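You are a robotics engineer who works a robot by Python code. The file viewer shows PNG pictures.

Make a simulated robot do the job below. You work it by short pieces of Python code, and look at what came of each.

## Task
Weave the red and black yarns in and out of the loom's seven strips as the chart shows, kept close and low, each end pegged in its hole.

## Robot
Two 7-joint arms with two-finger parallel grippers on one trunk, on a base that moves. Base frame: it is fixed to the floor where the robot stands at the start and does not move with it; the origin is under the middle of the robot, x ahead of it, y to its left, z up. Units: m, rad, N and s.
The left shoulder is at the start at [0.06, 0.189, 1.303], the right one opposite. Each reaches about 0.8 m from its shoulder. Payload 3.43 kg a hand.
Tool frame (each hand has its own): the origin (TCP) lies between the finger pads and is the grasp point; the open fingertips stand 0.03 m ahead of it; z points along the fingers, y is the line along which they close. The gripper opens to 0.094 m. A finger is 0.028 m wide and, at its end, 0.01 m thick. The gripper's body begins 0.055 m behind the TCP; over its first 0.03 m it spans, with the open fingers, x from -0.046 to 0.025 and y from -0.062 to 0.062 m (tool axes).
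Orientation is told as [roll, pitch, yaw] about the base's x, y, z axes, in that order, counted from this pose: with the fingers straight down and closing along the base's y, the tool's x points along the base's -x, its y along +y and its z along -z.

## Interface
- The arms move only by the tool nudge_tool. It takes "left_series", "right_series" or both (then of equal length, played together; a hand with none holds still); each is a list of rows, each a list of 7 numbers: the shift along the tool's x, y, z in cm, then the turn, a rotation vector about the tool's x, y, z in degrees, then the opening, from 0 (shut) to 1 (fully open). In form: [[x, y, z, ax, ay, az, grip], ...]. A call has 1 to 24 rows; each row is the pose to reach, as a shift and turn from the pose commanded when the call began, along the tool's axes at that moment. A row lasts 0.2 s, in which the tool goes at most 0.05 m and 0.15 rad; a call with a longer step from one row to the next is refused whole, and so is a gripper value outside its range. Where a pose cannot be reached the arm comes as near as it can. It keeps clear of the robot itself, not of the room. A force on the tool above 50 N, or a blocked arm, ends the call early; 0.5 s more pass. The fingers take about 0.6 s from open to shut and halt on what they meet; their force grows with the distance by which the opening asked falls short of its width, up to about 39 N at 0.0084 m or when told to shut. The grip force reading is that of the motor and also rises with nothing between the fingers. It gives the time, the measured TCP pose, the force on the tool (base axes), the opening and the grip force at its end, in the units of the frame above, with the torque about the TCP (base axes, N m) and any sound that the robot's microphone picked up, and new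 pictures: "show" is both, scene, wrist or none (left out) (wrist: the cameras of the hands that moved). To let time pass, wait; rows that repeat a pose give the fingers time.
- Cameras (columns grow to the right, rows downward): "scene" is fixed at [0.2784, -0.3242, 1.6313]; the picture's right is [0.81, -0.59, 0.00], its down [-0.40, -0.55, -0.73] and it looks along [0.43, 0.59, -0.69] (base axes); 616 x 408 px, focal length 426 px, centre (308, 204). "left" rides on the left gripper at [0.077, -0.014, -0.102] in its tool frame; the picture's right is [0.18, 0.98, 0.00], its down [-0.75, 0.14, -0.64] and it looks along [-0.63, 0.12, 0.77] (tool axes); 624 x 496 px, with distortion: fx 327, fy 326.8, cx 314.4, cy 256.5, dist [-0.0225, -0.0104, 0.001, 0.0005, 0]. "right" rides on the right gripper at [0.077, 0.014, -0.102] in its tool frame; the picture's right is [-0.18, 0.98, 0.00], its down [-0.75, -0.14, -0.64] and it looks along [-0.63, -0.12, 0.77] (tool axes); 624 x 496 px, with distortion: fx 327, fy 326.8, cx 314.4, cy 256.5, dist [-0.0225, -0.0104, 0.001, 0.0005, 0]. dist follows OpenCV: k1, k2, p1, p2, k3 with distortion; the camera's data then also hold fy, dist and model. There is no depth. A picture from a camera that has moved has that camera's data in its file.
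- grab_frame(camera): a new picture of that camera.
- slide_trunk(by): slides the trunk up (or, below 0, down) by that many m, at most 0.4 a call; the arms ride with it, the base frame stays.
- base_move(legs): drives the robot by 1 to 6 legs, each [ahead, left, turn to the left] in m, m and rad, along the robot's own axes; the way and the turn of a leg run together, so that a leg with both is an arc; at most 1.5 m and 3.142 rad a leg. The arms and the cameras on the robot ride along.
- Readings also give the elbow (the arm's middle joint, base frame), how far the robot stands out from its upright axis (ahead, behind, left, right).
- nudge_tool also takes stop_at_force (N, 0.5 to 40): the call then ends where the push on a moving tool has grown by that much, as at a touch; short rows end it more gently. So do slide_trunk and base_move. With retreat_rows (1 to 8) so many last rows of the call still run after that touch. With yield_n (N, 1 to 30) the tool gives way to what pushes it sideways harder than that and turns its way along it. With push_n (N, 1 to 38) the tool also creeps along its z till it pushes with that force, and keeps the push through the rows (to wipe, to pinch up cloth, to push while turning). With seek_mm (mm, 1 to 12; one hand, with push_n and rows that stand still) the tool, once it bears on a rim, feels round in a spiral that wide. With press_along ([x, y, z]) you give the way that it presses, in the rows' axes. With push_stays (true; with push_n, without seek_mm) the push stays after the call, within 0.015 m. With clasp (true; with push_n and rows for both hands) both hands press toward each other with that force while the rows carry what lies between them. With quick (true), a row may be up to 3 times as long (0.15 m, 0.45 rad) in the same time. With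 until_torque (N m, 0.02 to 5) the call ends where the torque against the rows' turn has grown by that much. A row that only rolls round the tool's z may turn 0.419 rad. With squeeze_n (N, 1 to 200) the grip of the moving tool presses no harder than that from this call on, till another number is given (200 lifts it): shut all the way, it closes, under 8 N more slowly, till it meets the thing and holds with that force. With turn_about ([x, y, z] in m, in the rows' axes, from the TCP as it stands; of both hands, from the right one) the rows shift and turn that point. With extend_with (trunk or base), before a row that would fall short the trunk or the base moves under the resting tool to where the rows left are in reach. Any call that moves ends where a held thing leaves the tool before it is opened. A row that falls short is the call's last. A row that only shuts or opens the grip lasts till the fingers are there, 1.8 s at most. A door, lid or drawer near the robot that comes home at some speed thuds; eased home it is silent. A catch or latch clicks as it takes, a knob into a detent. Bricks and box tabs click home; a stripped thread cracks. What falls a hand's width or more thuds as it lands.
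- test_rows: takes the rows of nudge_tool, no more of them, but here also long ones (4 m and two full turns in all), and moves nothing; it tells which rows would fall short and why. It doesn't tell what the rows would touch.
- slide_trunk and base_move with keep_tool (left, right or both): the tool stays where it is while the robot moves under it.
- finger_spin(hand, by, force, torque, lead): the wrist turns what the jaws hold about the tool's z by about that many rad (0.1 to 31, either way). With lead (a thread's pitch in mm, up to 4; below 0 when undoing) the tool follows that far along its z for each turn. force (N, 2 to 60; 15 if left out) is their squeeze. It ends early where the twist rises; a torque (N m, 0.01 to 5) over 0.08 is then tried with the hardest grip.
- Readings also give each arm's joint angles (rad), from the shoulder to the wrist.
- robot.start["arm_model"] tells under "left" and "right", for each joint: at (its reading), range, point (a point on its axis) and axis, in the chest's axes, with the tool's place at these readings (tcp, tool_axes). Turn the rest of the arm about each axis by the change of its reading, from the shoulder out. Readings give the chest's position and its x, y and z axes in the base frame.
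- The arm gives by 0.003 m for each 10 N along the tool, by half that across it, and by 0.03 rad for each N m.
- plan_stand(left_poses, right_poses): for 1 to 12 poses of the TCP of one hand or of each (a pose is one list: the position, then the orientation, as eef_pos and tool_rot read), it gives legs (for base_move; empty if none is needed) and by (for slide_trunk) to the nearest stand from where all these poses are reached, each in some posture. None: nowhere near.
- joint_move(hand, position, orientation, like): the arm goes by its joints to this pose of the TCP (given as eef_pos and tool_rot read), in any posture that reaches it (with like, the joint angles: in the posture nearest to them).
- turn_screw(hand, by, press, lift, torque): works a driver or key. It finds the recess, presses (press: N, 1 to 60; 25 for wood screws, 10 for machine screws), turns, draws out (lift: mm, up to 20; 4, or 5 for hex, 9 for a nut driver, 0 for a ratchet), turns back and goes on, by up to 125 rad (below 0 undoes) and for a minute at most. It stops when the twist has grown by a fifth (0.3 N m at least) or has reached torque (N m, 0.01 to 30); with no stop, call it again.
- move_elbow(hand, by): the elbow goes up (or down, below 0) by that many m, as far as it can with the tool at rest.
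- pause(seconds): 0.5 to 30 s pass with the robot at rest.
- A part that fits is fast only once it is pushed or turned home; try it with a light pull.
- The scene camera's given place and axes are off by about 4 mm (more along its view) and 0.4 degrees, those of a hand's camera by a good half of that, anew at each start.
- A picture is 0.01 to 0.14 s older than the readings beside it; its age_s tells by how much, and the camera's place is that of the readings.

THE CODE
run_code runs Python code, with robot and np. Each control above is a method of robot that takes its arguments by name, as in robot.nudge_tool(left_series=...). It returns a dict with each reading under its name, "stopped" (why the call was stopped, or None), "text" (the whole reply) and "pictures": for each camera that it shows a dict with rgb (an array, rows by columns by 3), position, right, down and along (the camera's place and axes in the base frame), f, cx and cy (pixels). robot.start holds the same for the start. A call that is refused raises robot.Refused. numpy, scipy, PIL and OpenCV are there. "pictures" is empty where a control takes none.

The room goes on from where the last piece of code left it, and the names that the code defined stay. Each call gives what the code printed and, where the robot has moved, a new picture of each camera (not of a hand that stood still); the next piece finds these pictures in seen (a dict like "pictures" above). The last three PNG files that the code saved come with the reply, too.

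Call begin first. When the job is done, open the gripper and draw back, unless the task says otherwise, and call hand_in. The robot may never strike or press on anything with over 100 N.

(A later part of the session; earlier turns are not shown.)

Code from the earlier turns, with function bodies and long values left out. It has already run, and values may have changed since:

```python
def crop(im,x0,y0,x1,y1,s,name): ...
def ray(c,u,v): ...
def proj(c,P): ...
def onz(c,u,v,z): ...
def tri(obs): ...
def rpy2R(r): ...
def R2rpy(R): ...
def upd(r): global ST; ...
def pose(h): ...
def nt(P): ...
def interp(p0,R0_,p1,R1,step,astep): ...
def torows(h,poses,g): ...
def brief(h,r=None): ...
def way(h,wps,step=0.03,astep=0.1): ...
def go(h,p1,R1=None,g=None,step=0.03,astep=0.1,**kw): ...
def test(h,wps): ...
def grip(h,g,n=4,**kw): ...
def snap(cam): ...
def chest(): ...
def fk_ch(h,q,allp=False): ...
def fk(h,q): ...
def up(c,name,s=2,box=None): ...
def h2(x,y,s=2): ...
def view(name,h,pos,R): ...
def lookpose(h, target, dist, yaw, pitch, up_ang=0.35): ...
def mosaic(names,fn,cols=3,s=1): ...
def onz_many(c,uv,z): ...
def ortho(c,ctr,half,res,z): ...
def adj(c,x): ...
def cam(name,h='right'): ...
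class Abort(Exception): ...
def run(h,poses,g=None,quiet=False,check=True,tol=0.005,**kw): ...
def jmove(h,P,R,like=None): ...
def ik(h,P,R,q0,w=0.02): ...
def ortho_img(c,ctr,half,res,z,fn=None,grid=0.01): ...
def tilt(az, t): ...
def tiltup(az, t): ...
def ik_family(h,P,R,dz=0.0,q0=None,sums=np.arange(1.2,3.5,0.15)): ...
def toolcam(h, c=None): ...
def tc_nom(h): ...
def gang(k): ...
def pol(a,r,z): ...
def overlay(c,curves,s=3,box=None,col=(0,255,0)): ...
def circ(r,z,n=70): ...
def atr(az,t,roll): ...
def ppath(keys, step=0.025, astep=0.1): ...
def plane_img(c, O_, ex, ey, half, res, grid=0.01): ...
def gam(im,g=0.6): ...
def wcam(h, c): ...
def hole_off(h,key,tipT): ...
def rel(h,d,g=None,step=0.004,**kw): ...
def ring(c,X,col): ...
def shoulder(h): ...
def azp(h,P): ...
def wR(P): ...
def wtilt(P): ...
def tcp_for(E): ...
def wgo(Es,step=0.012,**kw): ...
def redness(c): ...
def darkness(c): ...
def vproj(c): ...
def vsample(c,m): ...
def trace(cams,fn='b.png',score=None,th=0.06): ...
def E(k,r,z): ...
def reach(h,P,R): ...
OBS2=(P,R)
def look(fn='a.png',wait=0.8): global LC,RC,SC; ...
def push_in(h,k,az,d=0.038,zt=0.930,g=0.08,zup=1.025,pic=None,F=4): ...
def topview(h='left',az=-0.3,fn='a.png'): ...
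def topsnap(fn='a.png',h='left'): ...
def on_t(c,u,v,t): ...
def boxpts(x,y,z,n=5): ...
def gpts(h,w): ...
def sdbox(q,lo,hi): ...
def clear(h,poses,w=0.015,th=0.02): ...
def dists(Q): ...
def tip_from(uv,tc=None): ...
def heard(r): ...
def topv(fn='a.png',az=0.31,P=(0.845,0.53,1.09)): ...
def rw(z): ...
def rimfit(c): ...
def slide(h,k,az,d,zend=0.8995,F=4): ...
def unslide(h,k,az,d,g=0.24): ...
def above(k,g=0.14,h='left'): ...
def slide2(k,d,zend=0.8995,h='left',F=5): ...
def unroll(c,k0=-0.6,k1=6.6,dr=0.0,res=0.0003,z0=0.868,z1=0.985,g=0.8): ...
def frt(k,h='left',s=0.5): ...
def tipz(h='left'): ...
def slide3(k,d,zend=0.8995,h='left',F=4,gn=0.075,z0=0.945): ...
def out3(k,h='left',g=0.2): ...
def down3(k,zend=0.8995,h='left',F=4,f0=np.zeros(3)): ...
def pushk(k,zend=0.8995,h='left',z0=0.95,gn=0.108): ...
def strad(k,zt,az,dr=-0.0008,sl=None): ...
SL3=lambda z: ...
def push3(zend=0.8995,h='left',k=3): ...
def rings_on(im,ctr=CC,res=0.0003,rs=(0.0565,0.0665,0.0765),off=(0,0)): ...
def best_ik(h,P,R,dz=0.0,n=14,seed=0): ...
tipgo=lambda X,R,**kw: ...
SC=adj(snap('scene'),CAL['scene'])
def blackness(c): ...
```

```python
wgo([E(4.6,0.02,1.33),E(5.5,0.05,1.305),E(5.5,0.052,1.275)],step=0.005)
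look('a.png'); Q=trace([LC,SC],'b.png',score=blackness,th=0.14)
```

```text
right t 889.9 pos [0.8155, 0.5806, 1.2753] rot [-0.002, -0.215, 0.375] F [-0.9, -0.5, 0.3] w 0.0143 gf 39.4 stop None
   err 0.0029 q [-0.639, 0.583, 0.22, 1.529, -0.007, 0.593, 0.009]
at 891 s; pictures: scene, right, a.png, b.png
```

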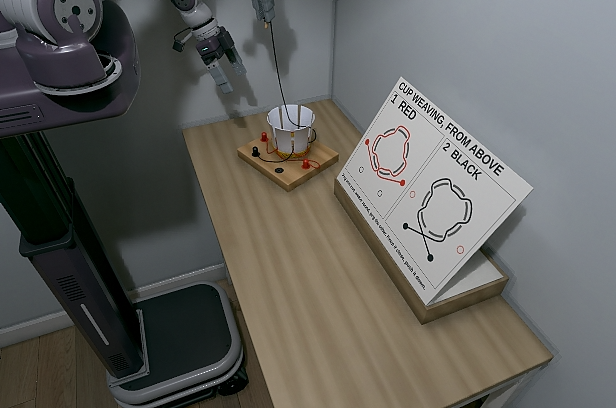

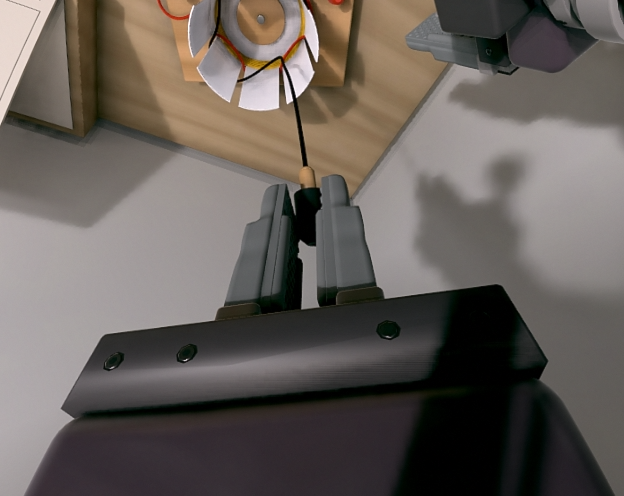

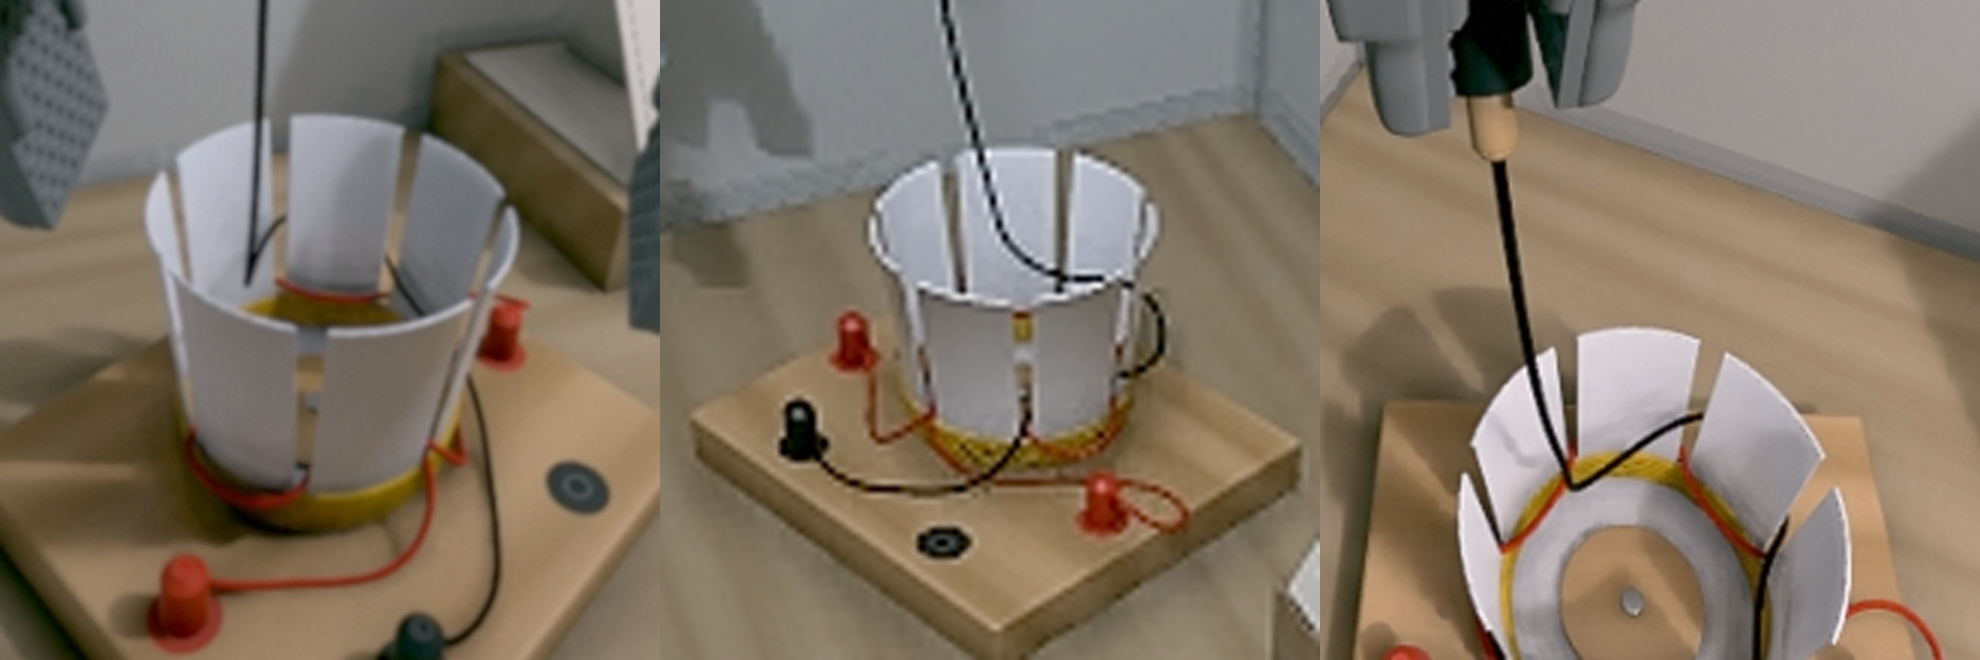

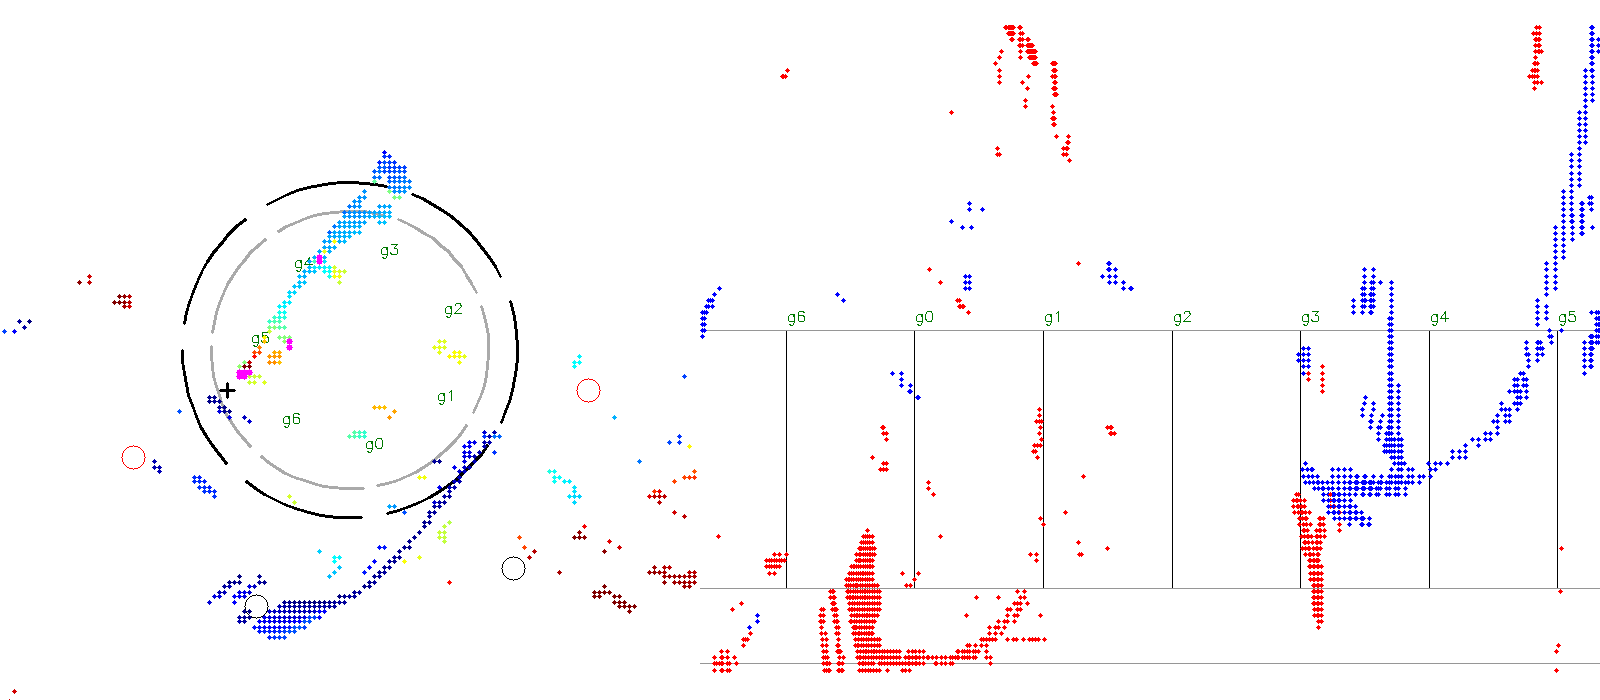

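```python
wgo([E(4.7,0.045,1.28),E(4.05,0.055,1.288),E(3.98,0.072,1.288)],step=0.005)
look('a.png'); Q=trace([LC,SC],'b.png',score=blackness,th=0.14)
```

```text
right t 894.6 pos [0.8904, 0.5701, 1.2845] rot [0.007, -0.36, 0.315] F [-0.1, 0.4, 0.3] w 0.0143 gf 38.8 stop None
   err 0.0043 q [-0.567, 0.71, 0.169, 1.339, 0.014, 0.56, -0.016]
at 896 s; pictures: scene, right, a.png, b.png
```

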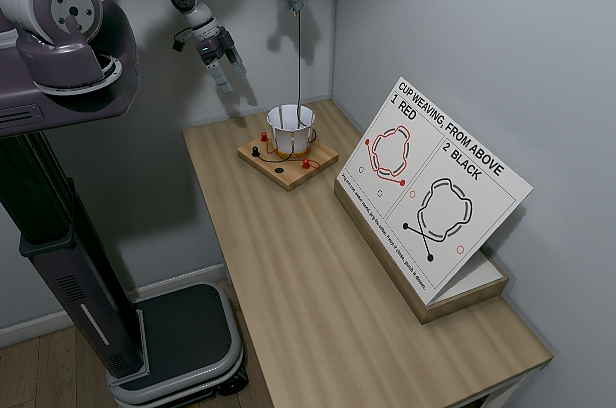

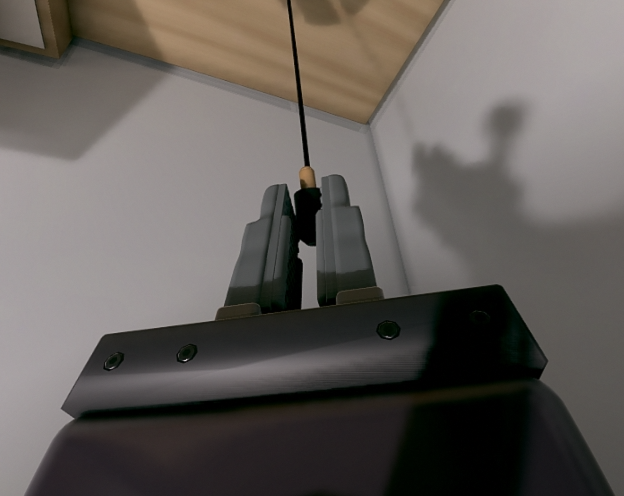

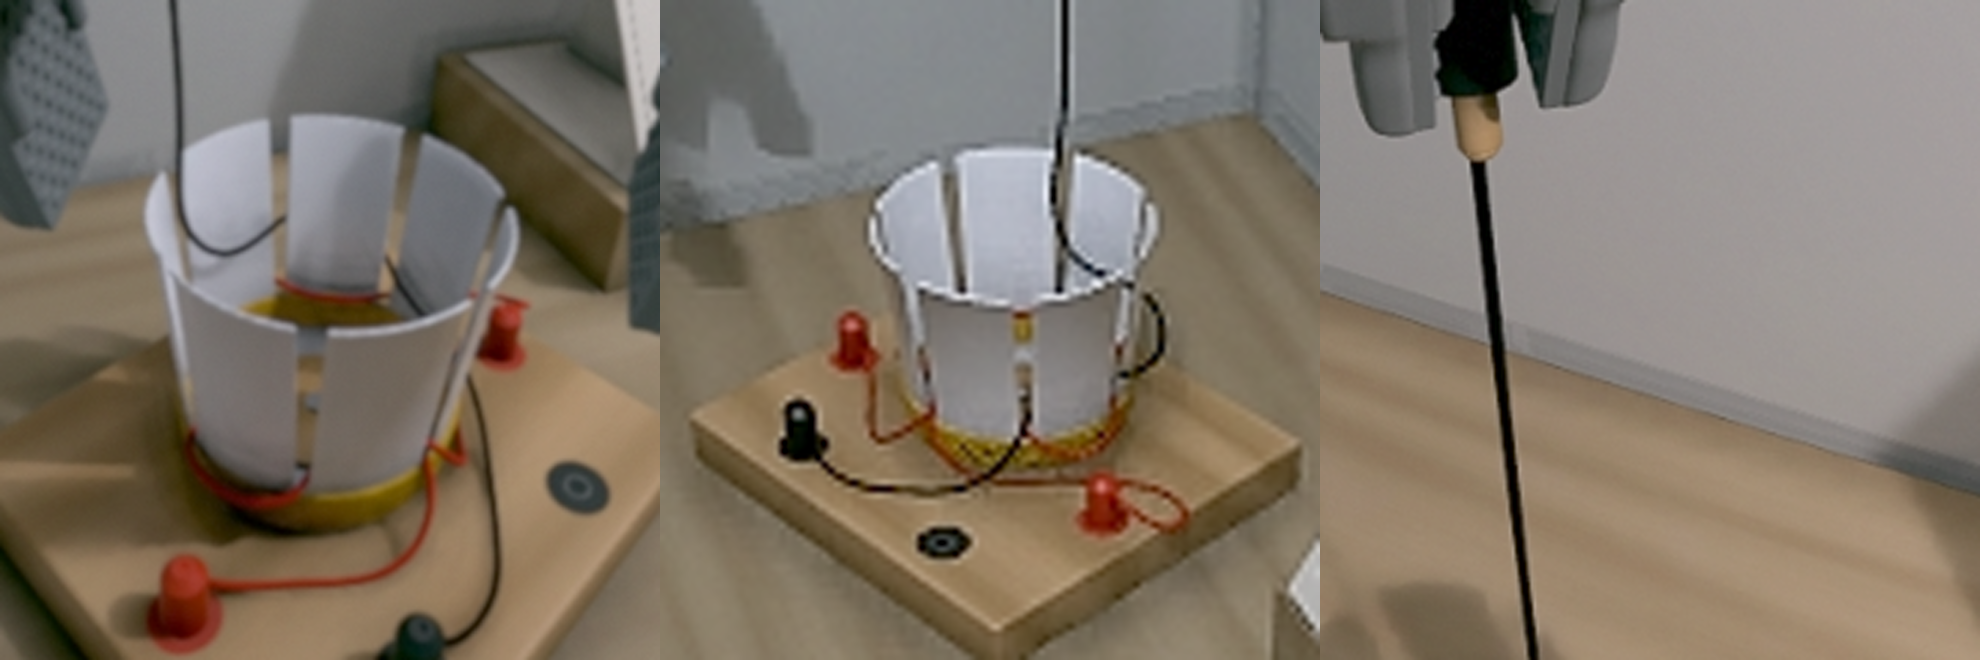

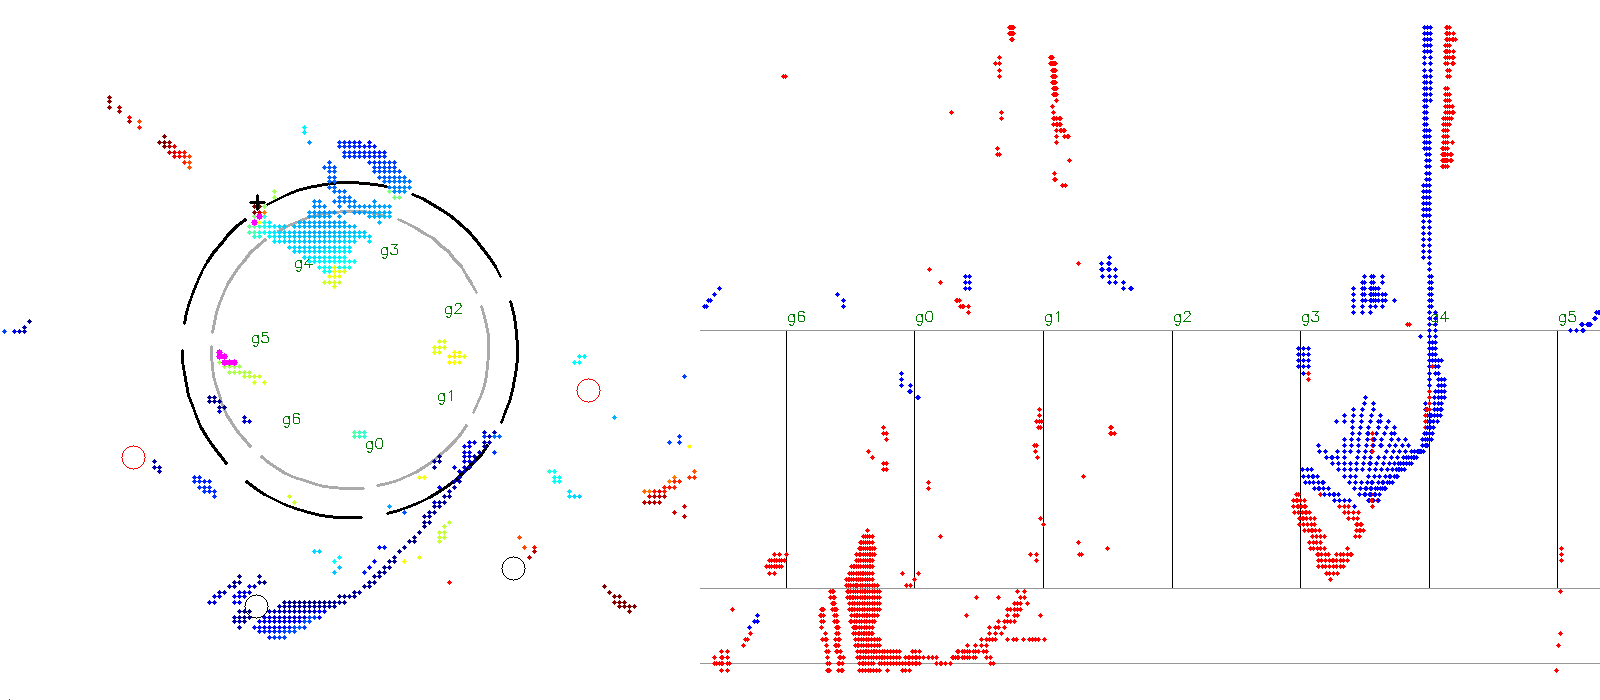

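```python
wgo([E(3.97,0.10,1.288),E(4.02,0.125,1.282)],step=0.004)
look('a.png'); Q=trace([LC,SC],'b.png',score=blackness,th=0.14)
```

```text
right t 899.3 pos [0.9338, 0.6056, 1.2829] rot [-0.002, -0.511, 0.34] F [-0.8, 0.5, 0.1] w 0.0143 gf 38.7 stop None
   err 0.0015 q [-0.606, 0.819, 0.15, 1.204, -0.014, 0.454, 0.017]
at 900 s; pictures: scene, right, a.png, b.png
```

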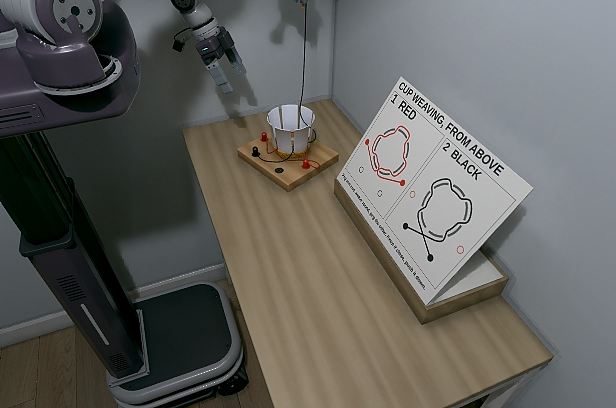

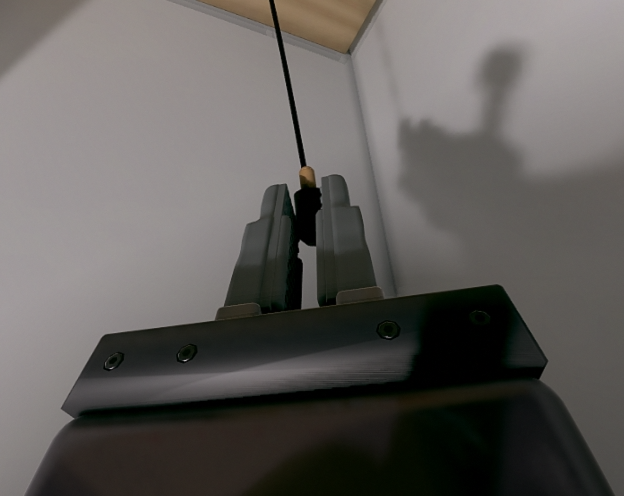

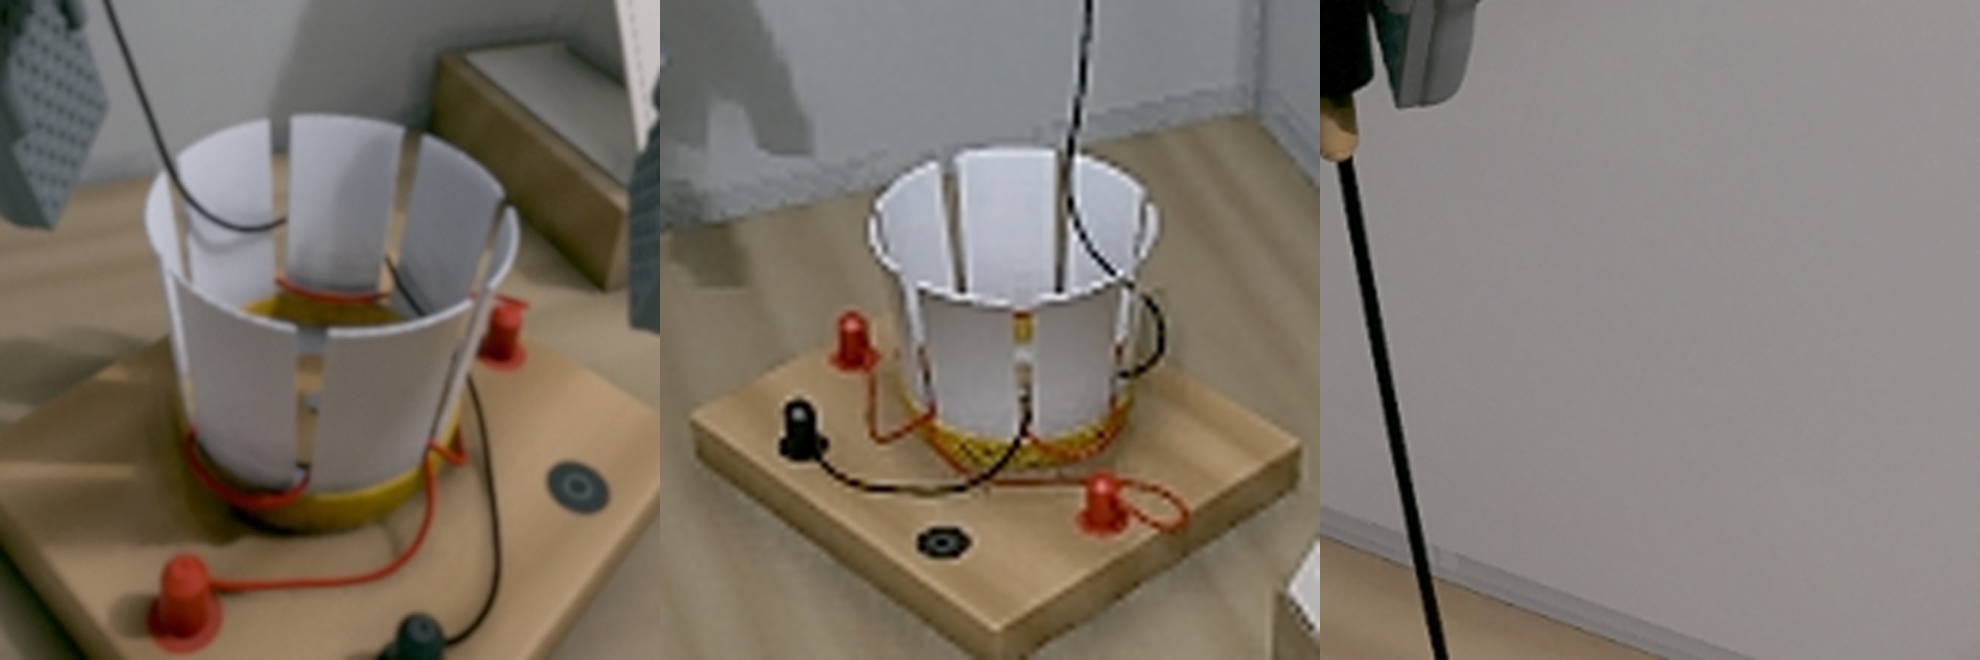

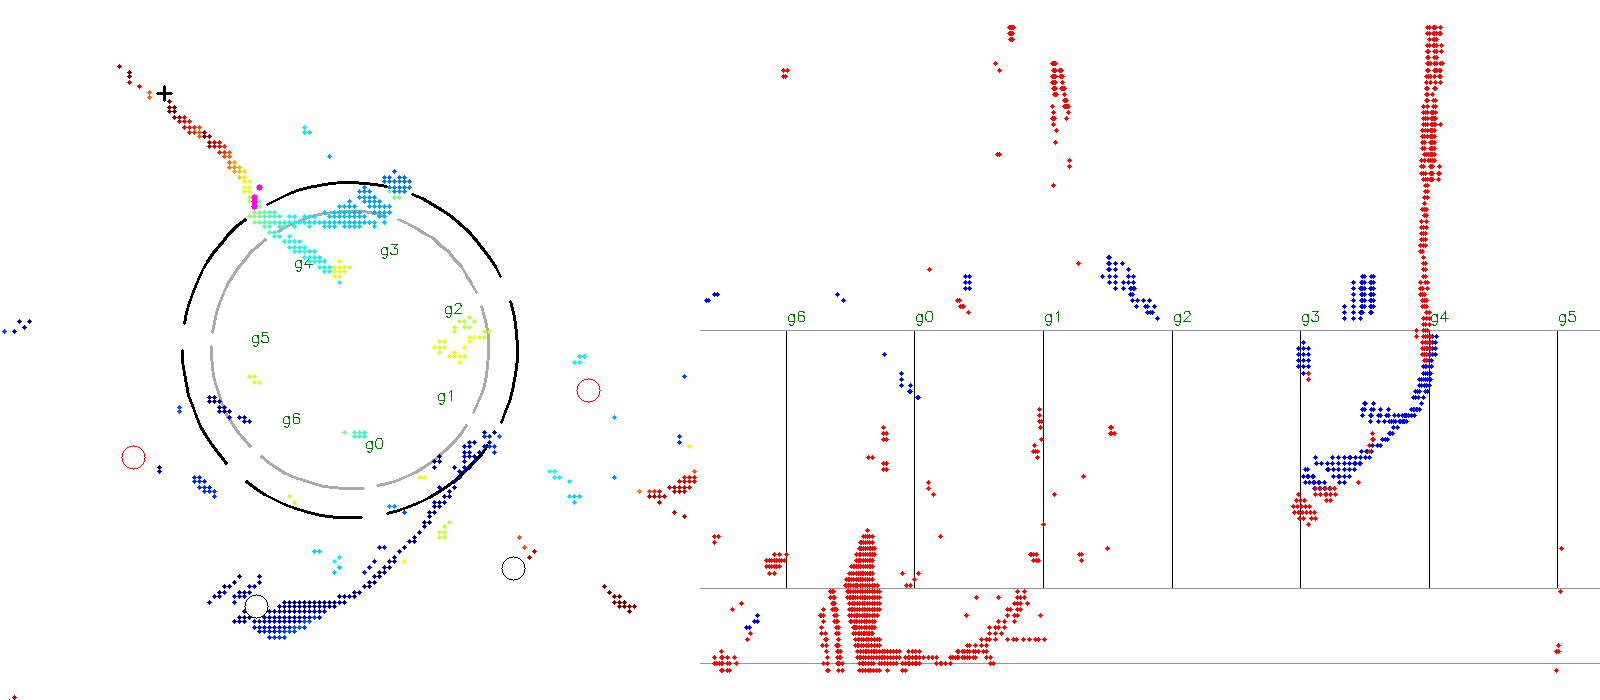

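```python
wgo([E(4.12,0.155,1.255)],step=0.004,quiet=True)
go('left',OBS2[0],OBS2[1],step=0.015,astep=0.06)
wgo([E(4.3,0.172,1.185)],step=0.005)
look('a.png'); Q=trace([LC,SC],'b.png',score=blackness,th=0.14)
```

```text
left t 905.6 pos [0.6946, 0.6594, 1.0152] rot [-0.002, -0.849, -0.703] F [-0.3, 0.1, -0.6] w 0.0942 gf 0.1 stop None
   err 0.0049 q [0.206, 0.883, 1.293, 1.518, -0.489, -1.321, -0.337]
right t 909.4 pos [0.9441, 0.6626, 1.187] rot [0.003, -0.513, 0.414] F [0.1, 0.3, -0.5] w 0.0143 gf 39.1 stop None
   err 0.0023 q [-0.681, 1.11, 0.141, 0.981, -0.003, 0.393, 0.012]
at 910 s; pictures: scene, right, left, a.png, b.png
```

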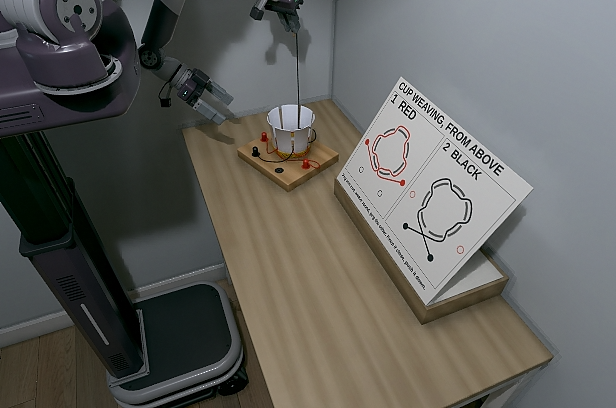

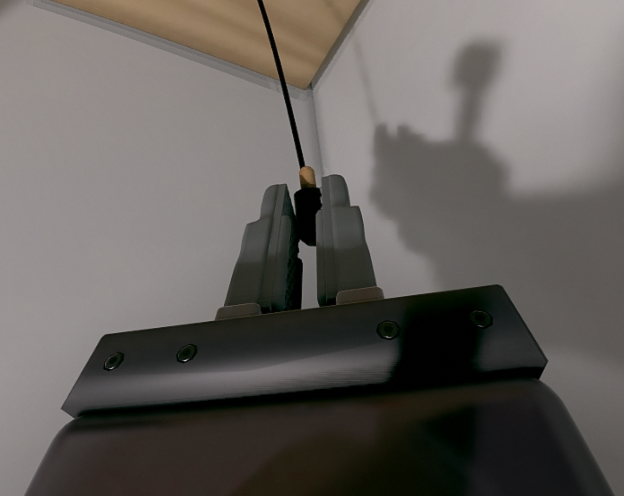

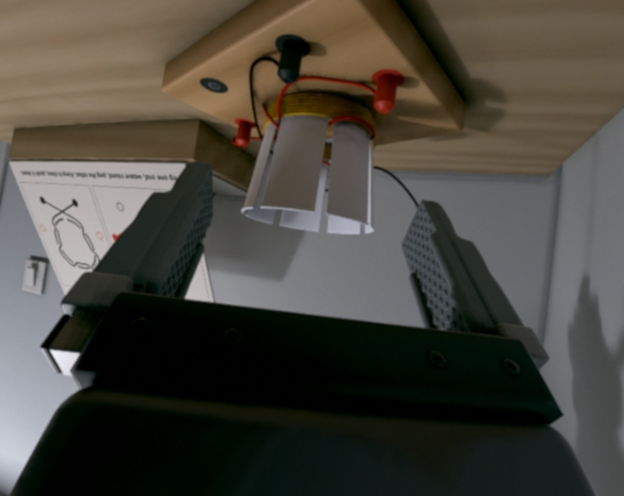

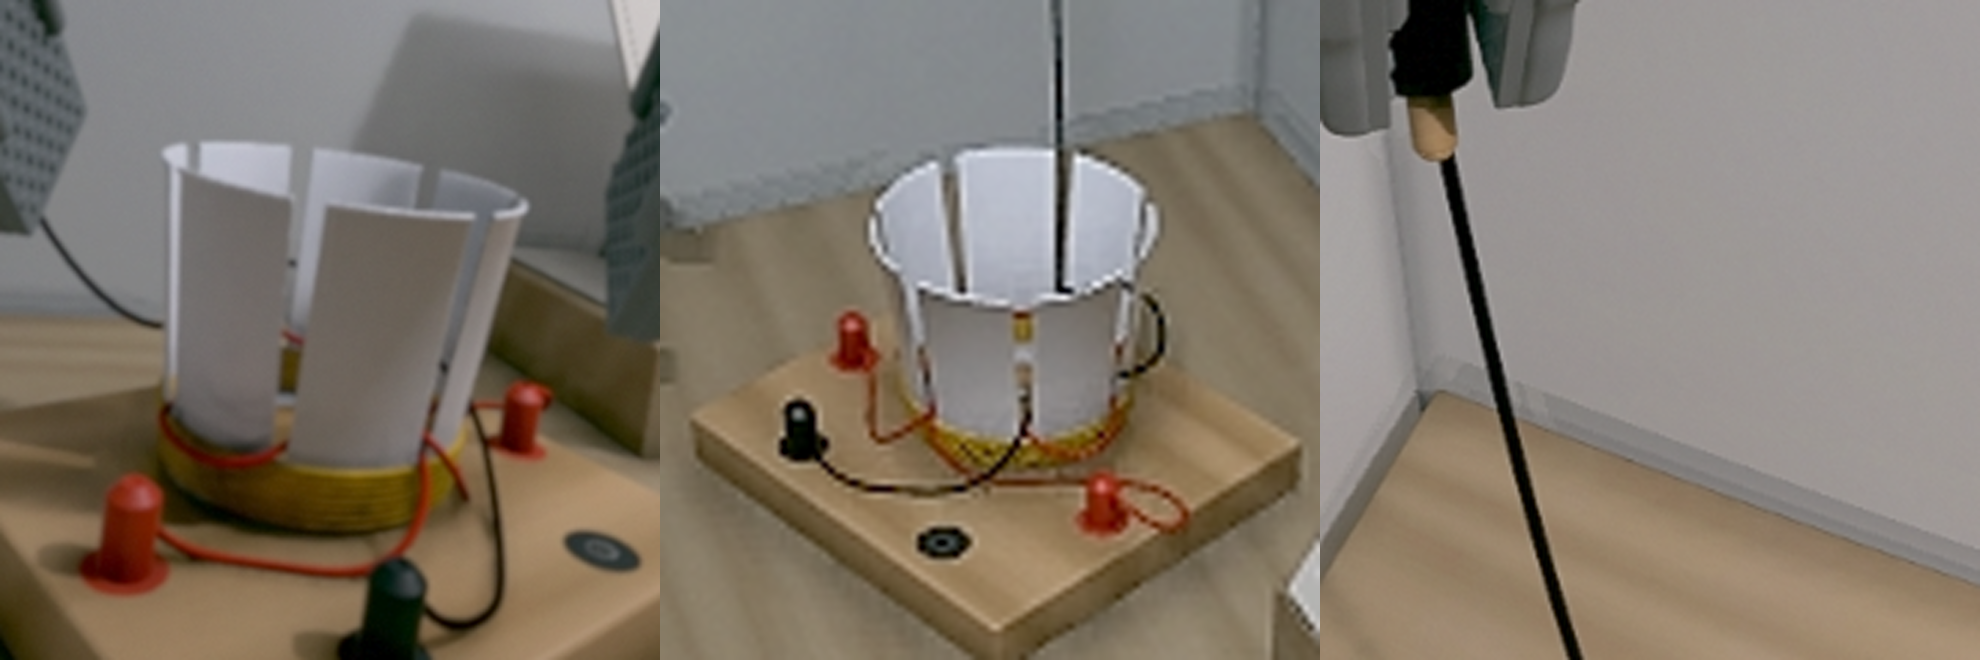

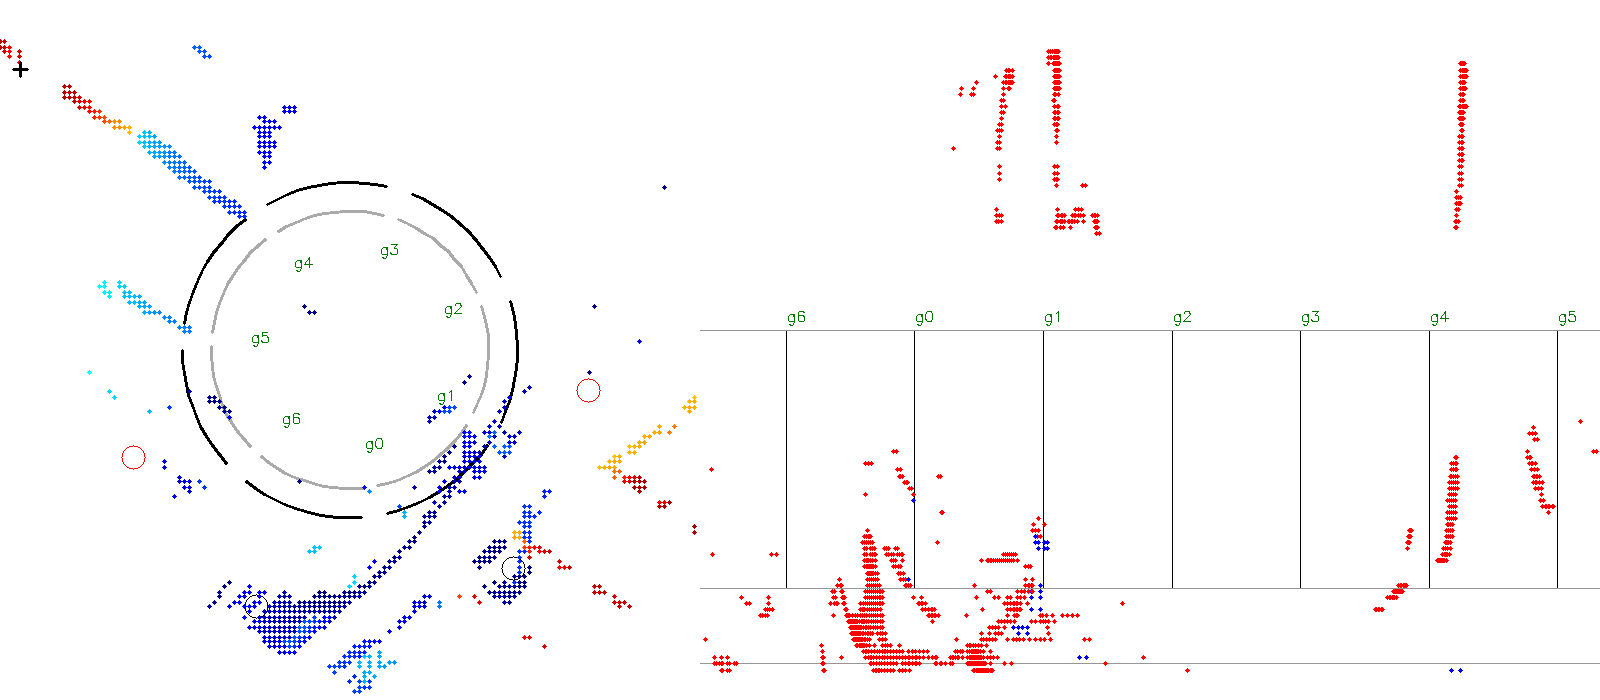

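```python
wgo([E(4.85,0.14,1.212),E(5.06,0.10,1.232)],step=0.005)
look('a.png'); Q=trace([LC,SC],'b.png',score=blackness,th=0.14)
```

```text
right t 916.7 pos [0.8339, 0.6326, 1.2345] rot [-0.002, -0.185, 0.453] F [-0.6, 0.2, 0.0] w 0.0143 gf 38.7 stop None
   err 0.0036 q [-0.716, 0.787, 0.201, 1.306, -0.005, 0.661, 0.007]
at 917 s; pictures: scene, right, a.png, b.png
```

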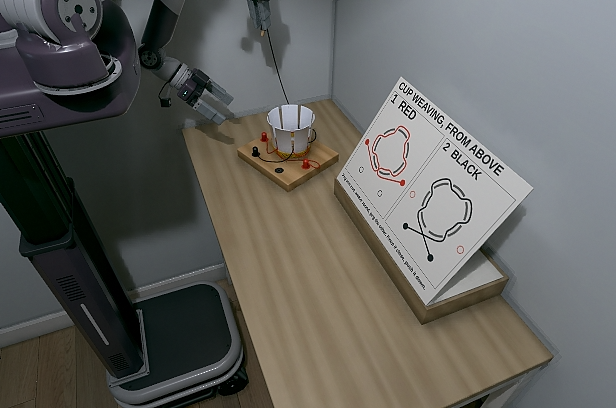

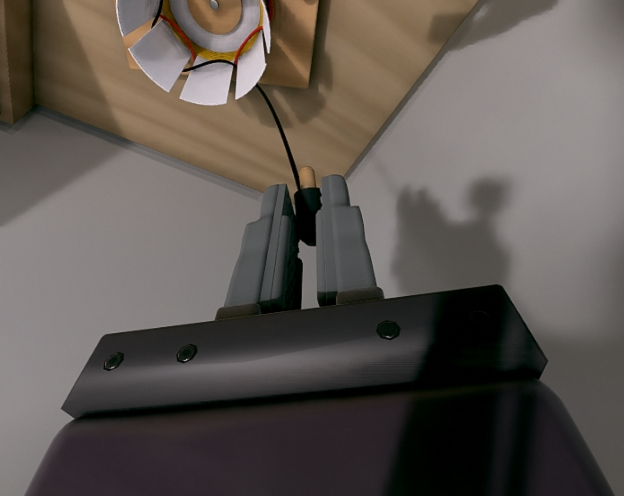

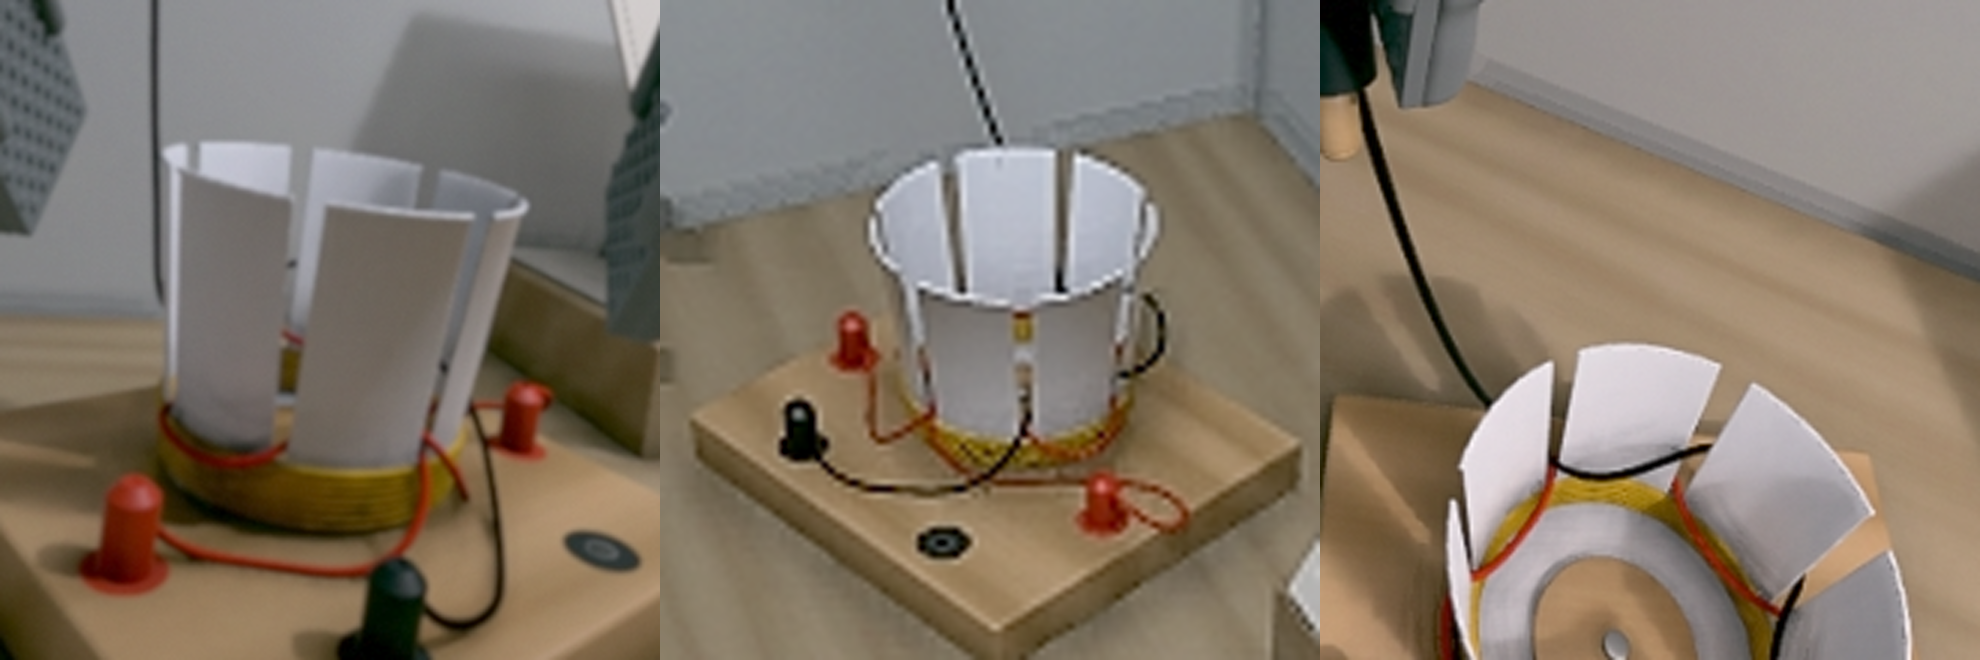

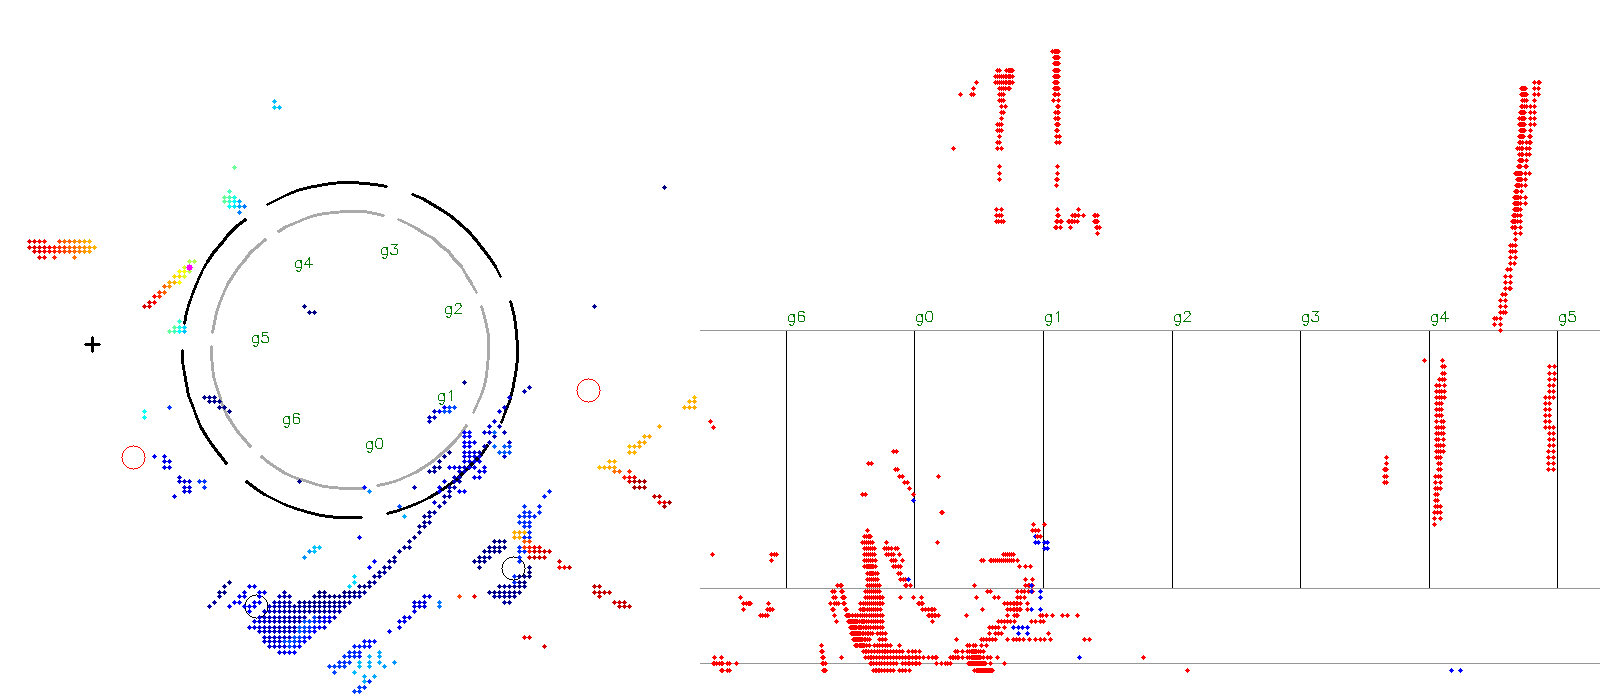

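```python
wgo([E(5.15,0.11,1.215),E(5.25,0.10,1.208)],step=0.004)
look('a.png'); Q=trace([LC,SC],'b.png',score=blackness,th=0.14)
```

```text
right t 919.9 pos [0.8172, 0.6296, 1.2067] rot [0.006, -0.116, 0.462] F [0.4, -0.6, -0.9] w 0.0143 gf 39.0 stop None
   err 0.0016 q [-0.719, 0.819, 0.223, 1.314, 0.007, 0.667, -0.007]
at 921 s; pictures: scene, right, a.png, b.png
```

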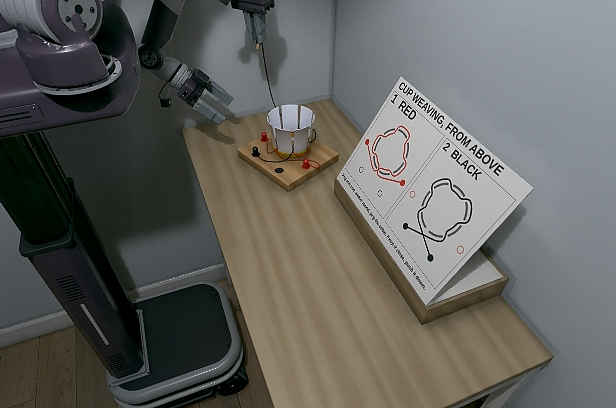

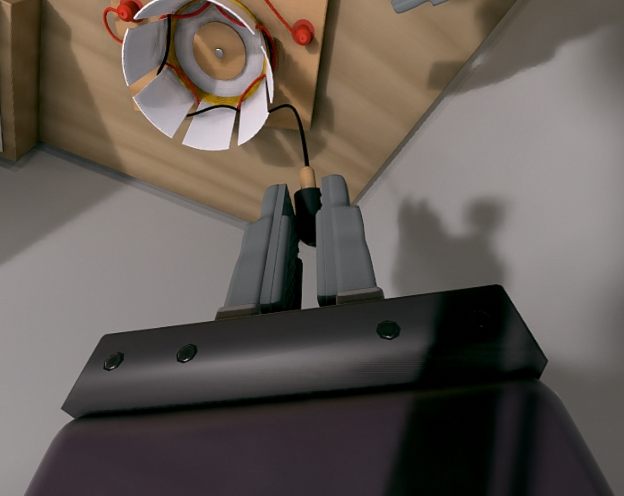

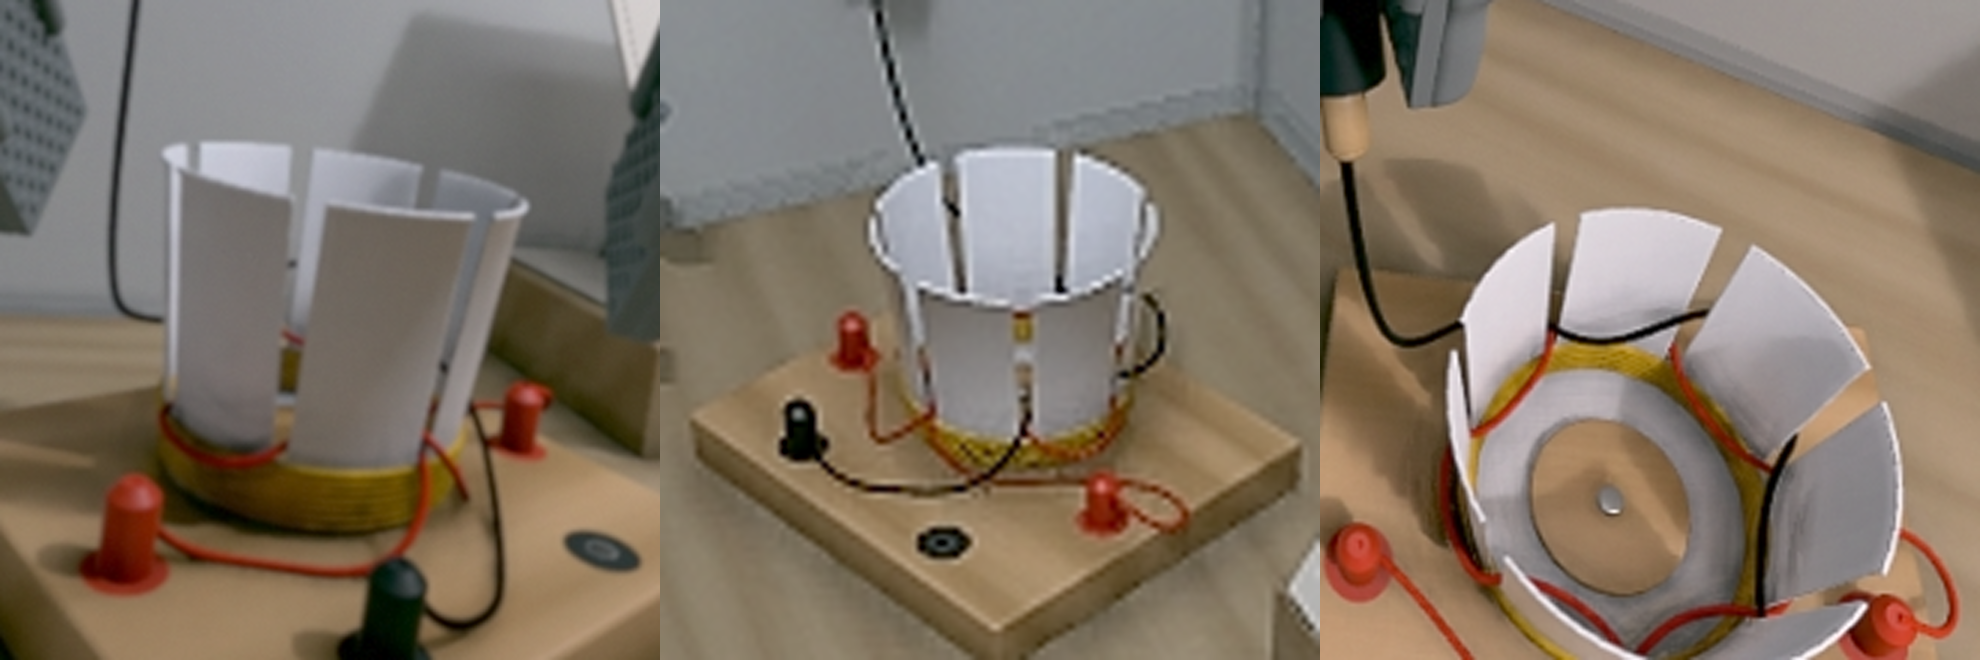

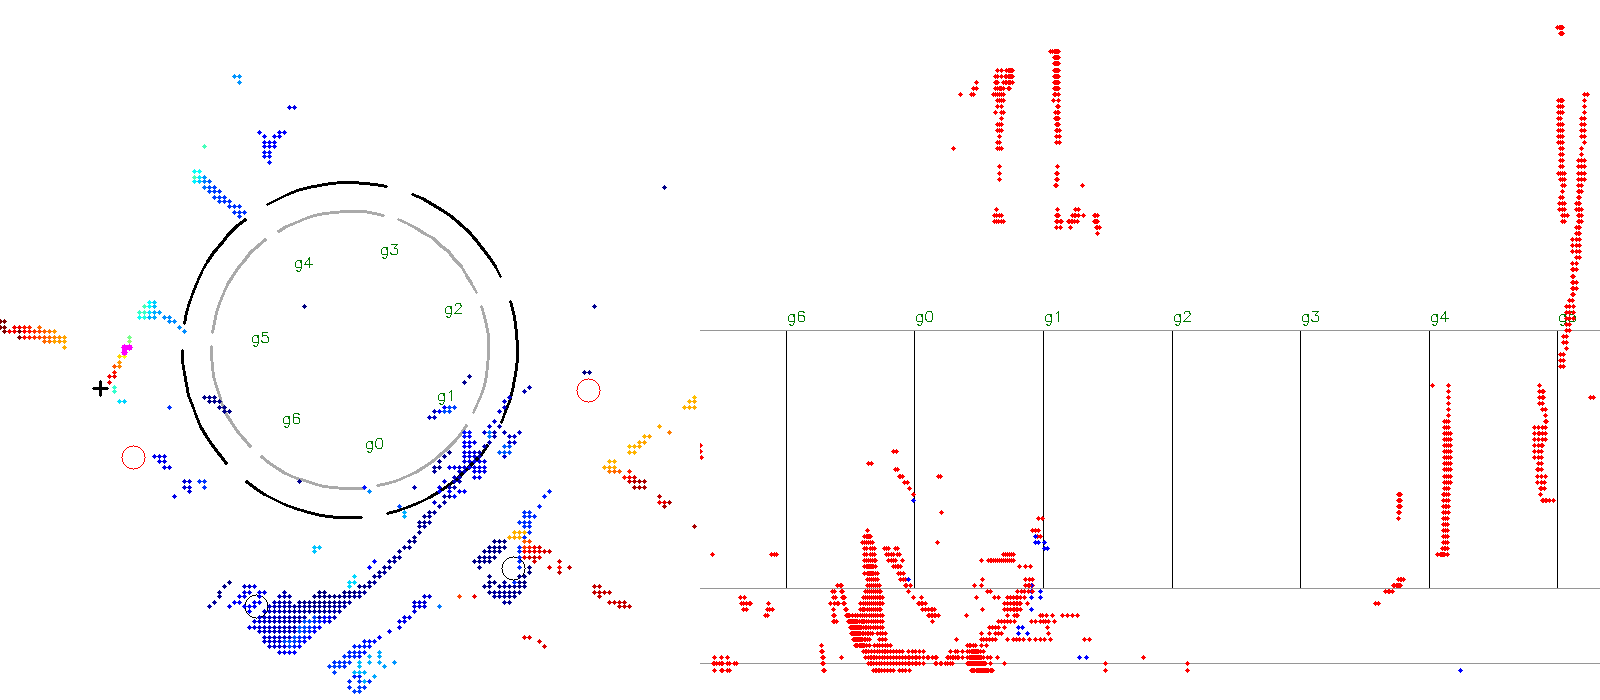

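```python
wgo([E(5.17,0.075,1.213),E(5.15,0.058,1.215)],step=0.004)
look('a.png'); Q=trace([LC,SC,RC],'b.png',score=blackness,th=0.12)
```

```text
right t 923.4 pos [0.8286, 0.5891, 1.2167] rot [-0.003, -0.119, 0.385] F [-0.3, -0.6, -0.2] w 0.0143 gf 39.2 stop None
   err 0.0018 q [-0.641, 0.777, 0.23, 1.347, -0.002, 0.667, -0.002]
at 924 s; pictures: scene, right, a.png, b.png
```

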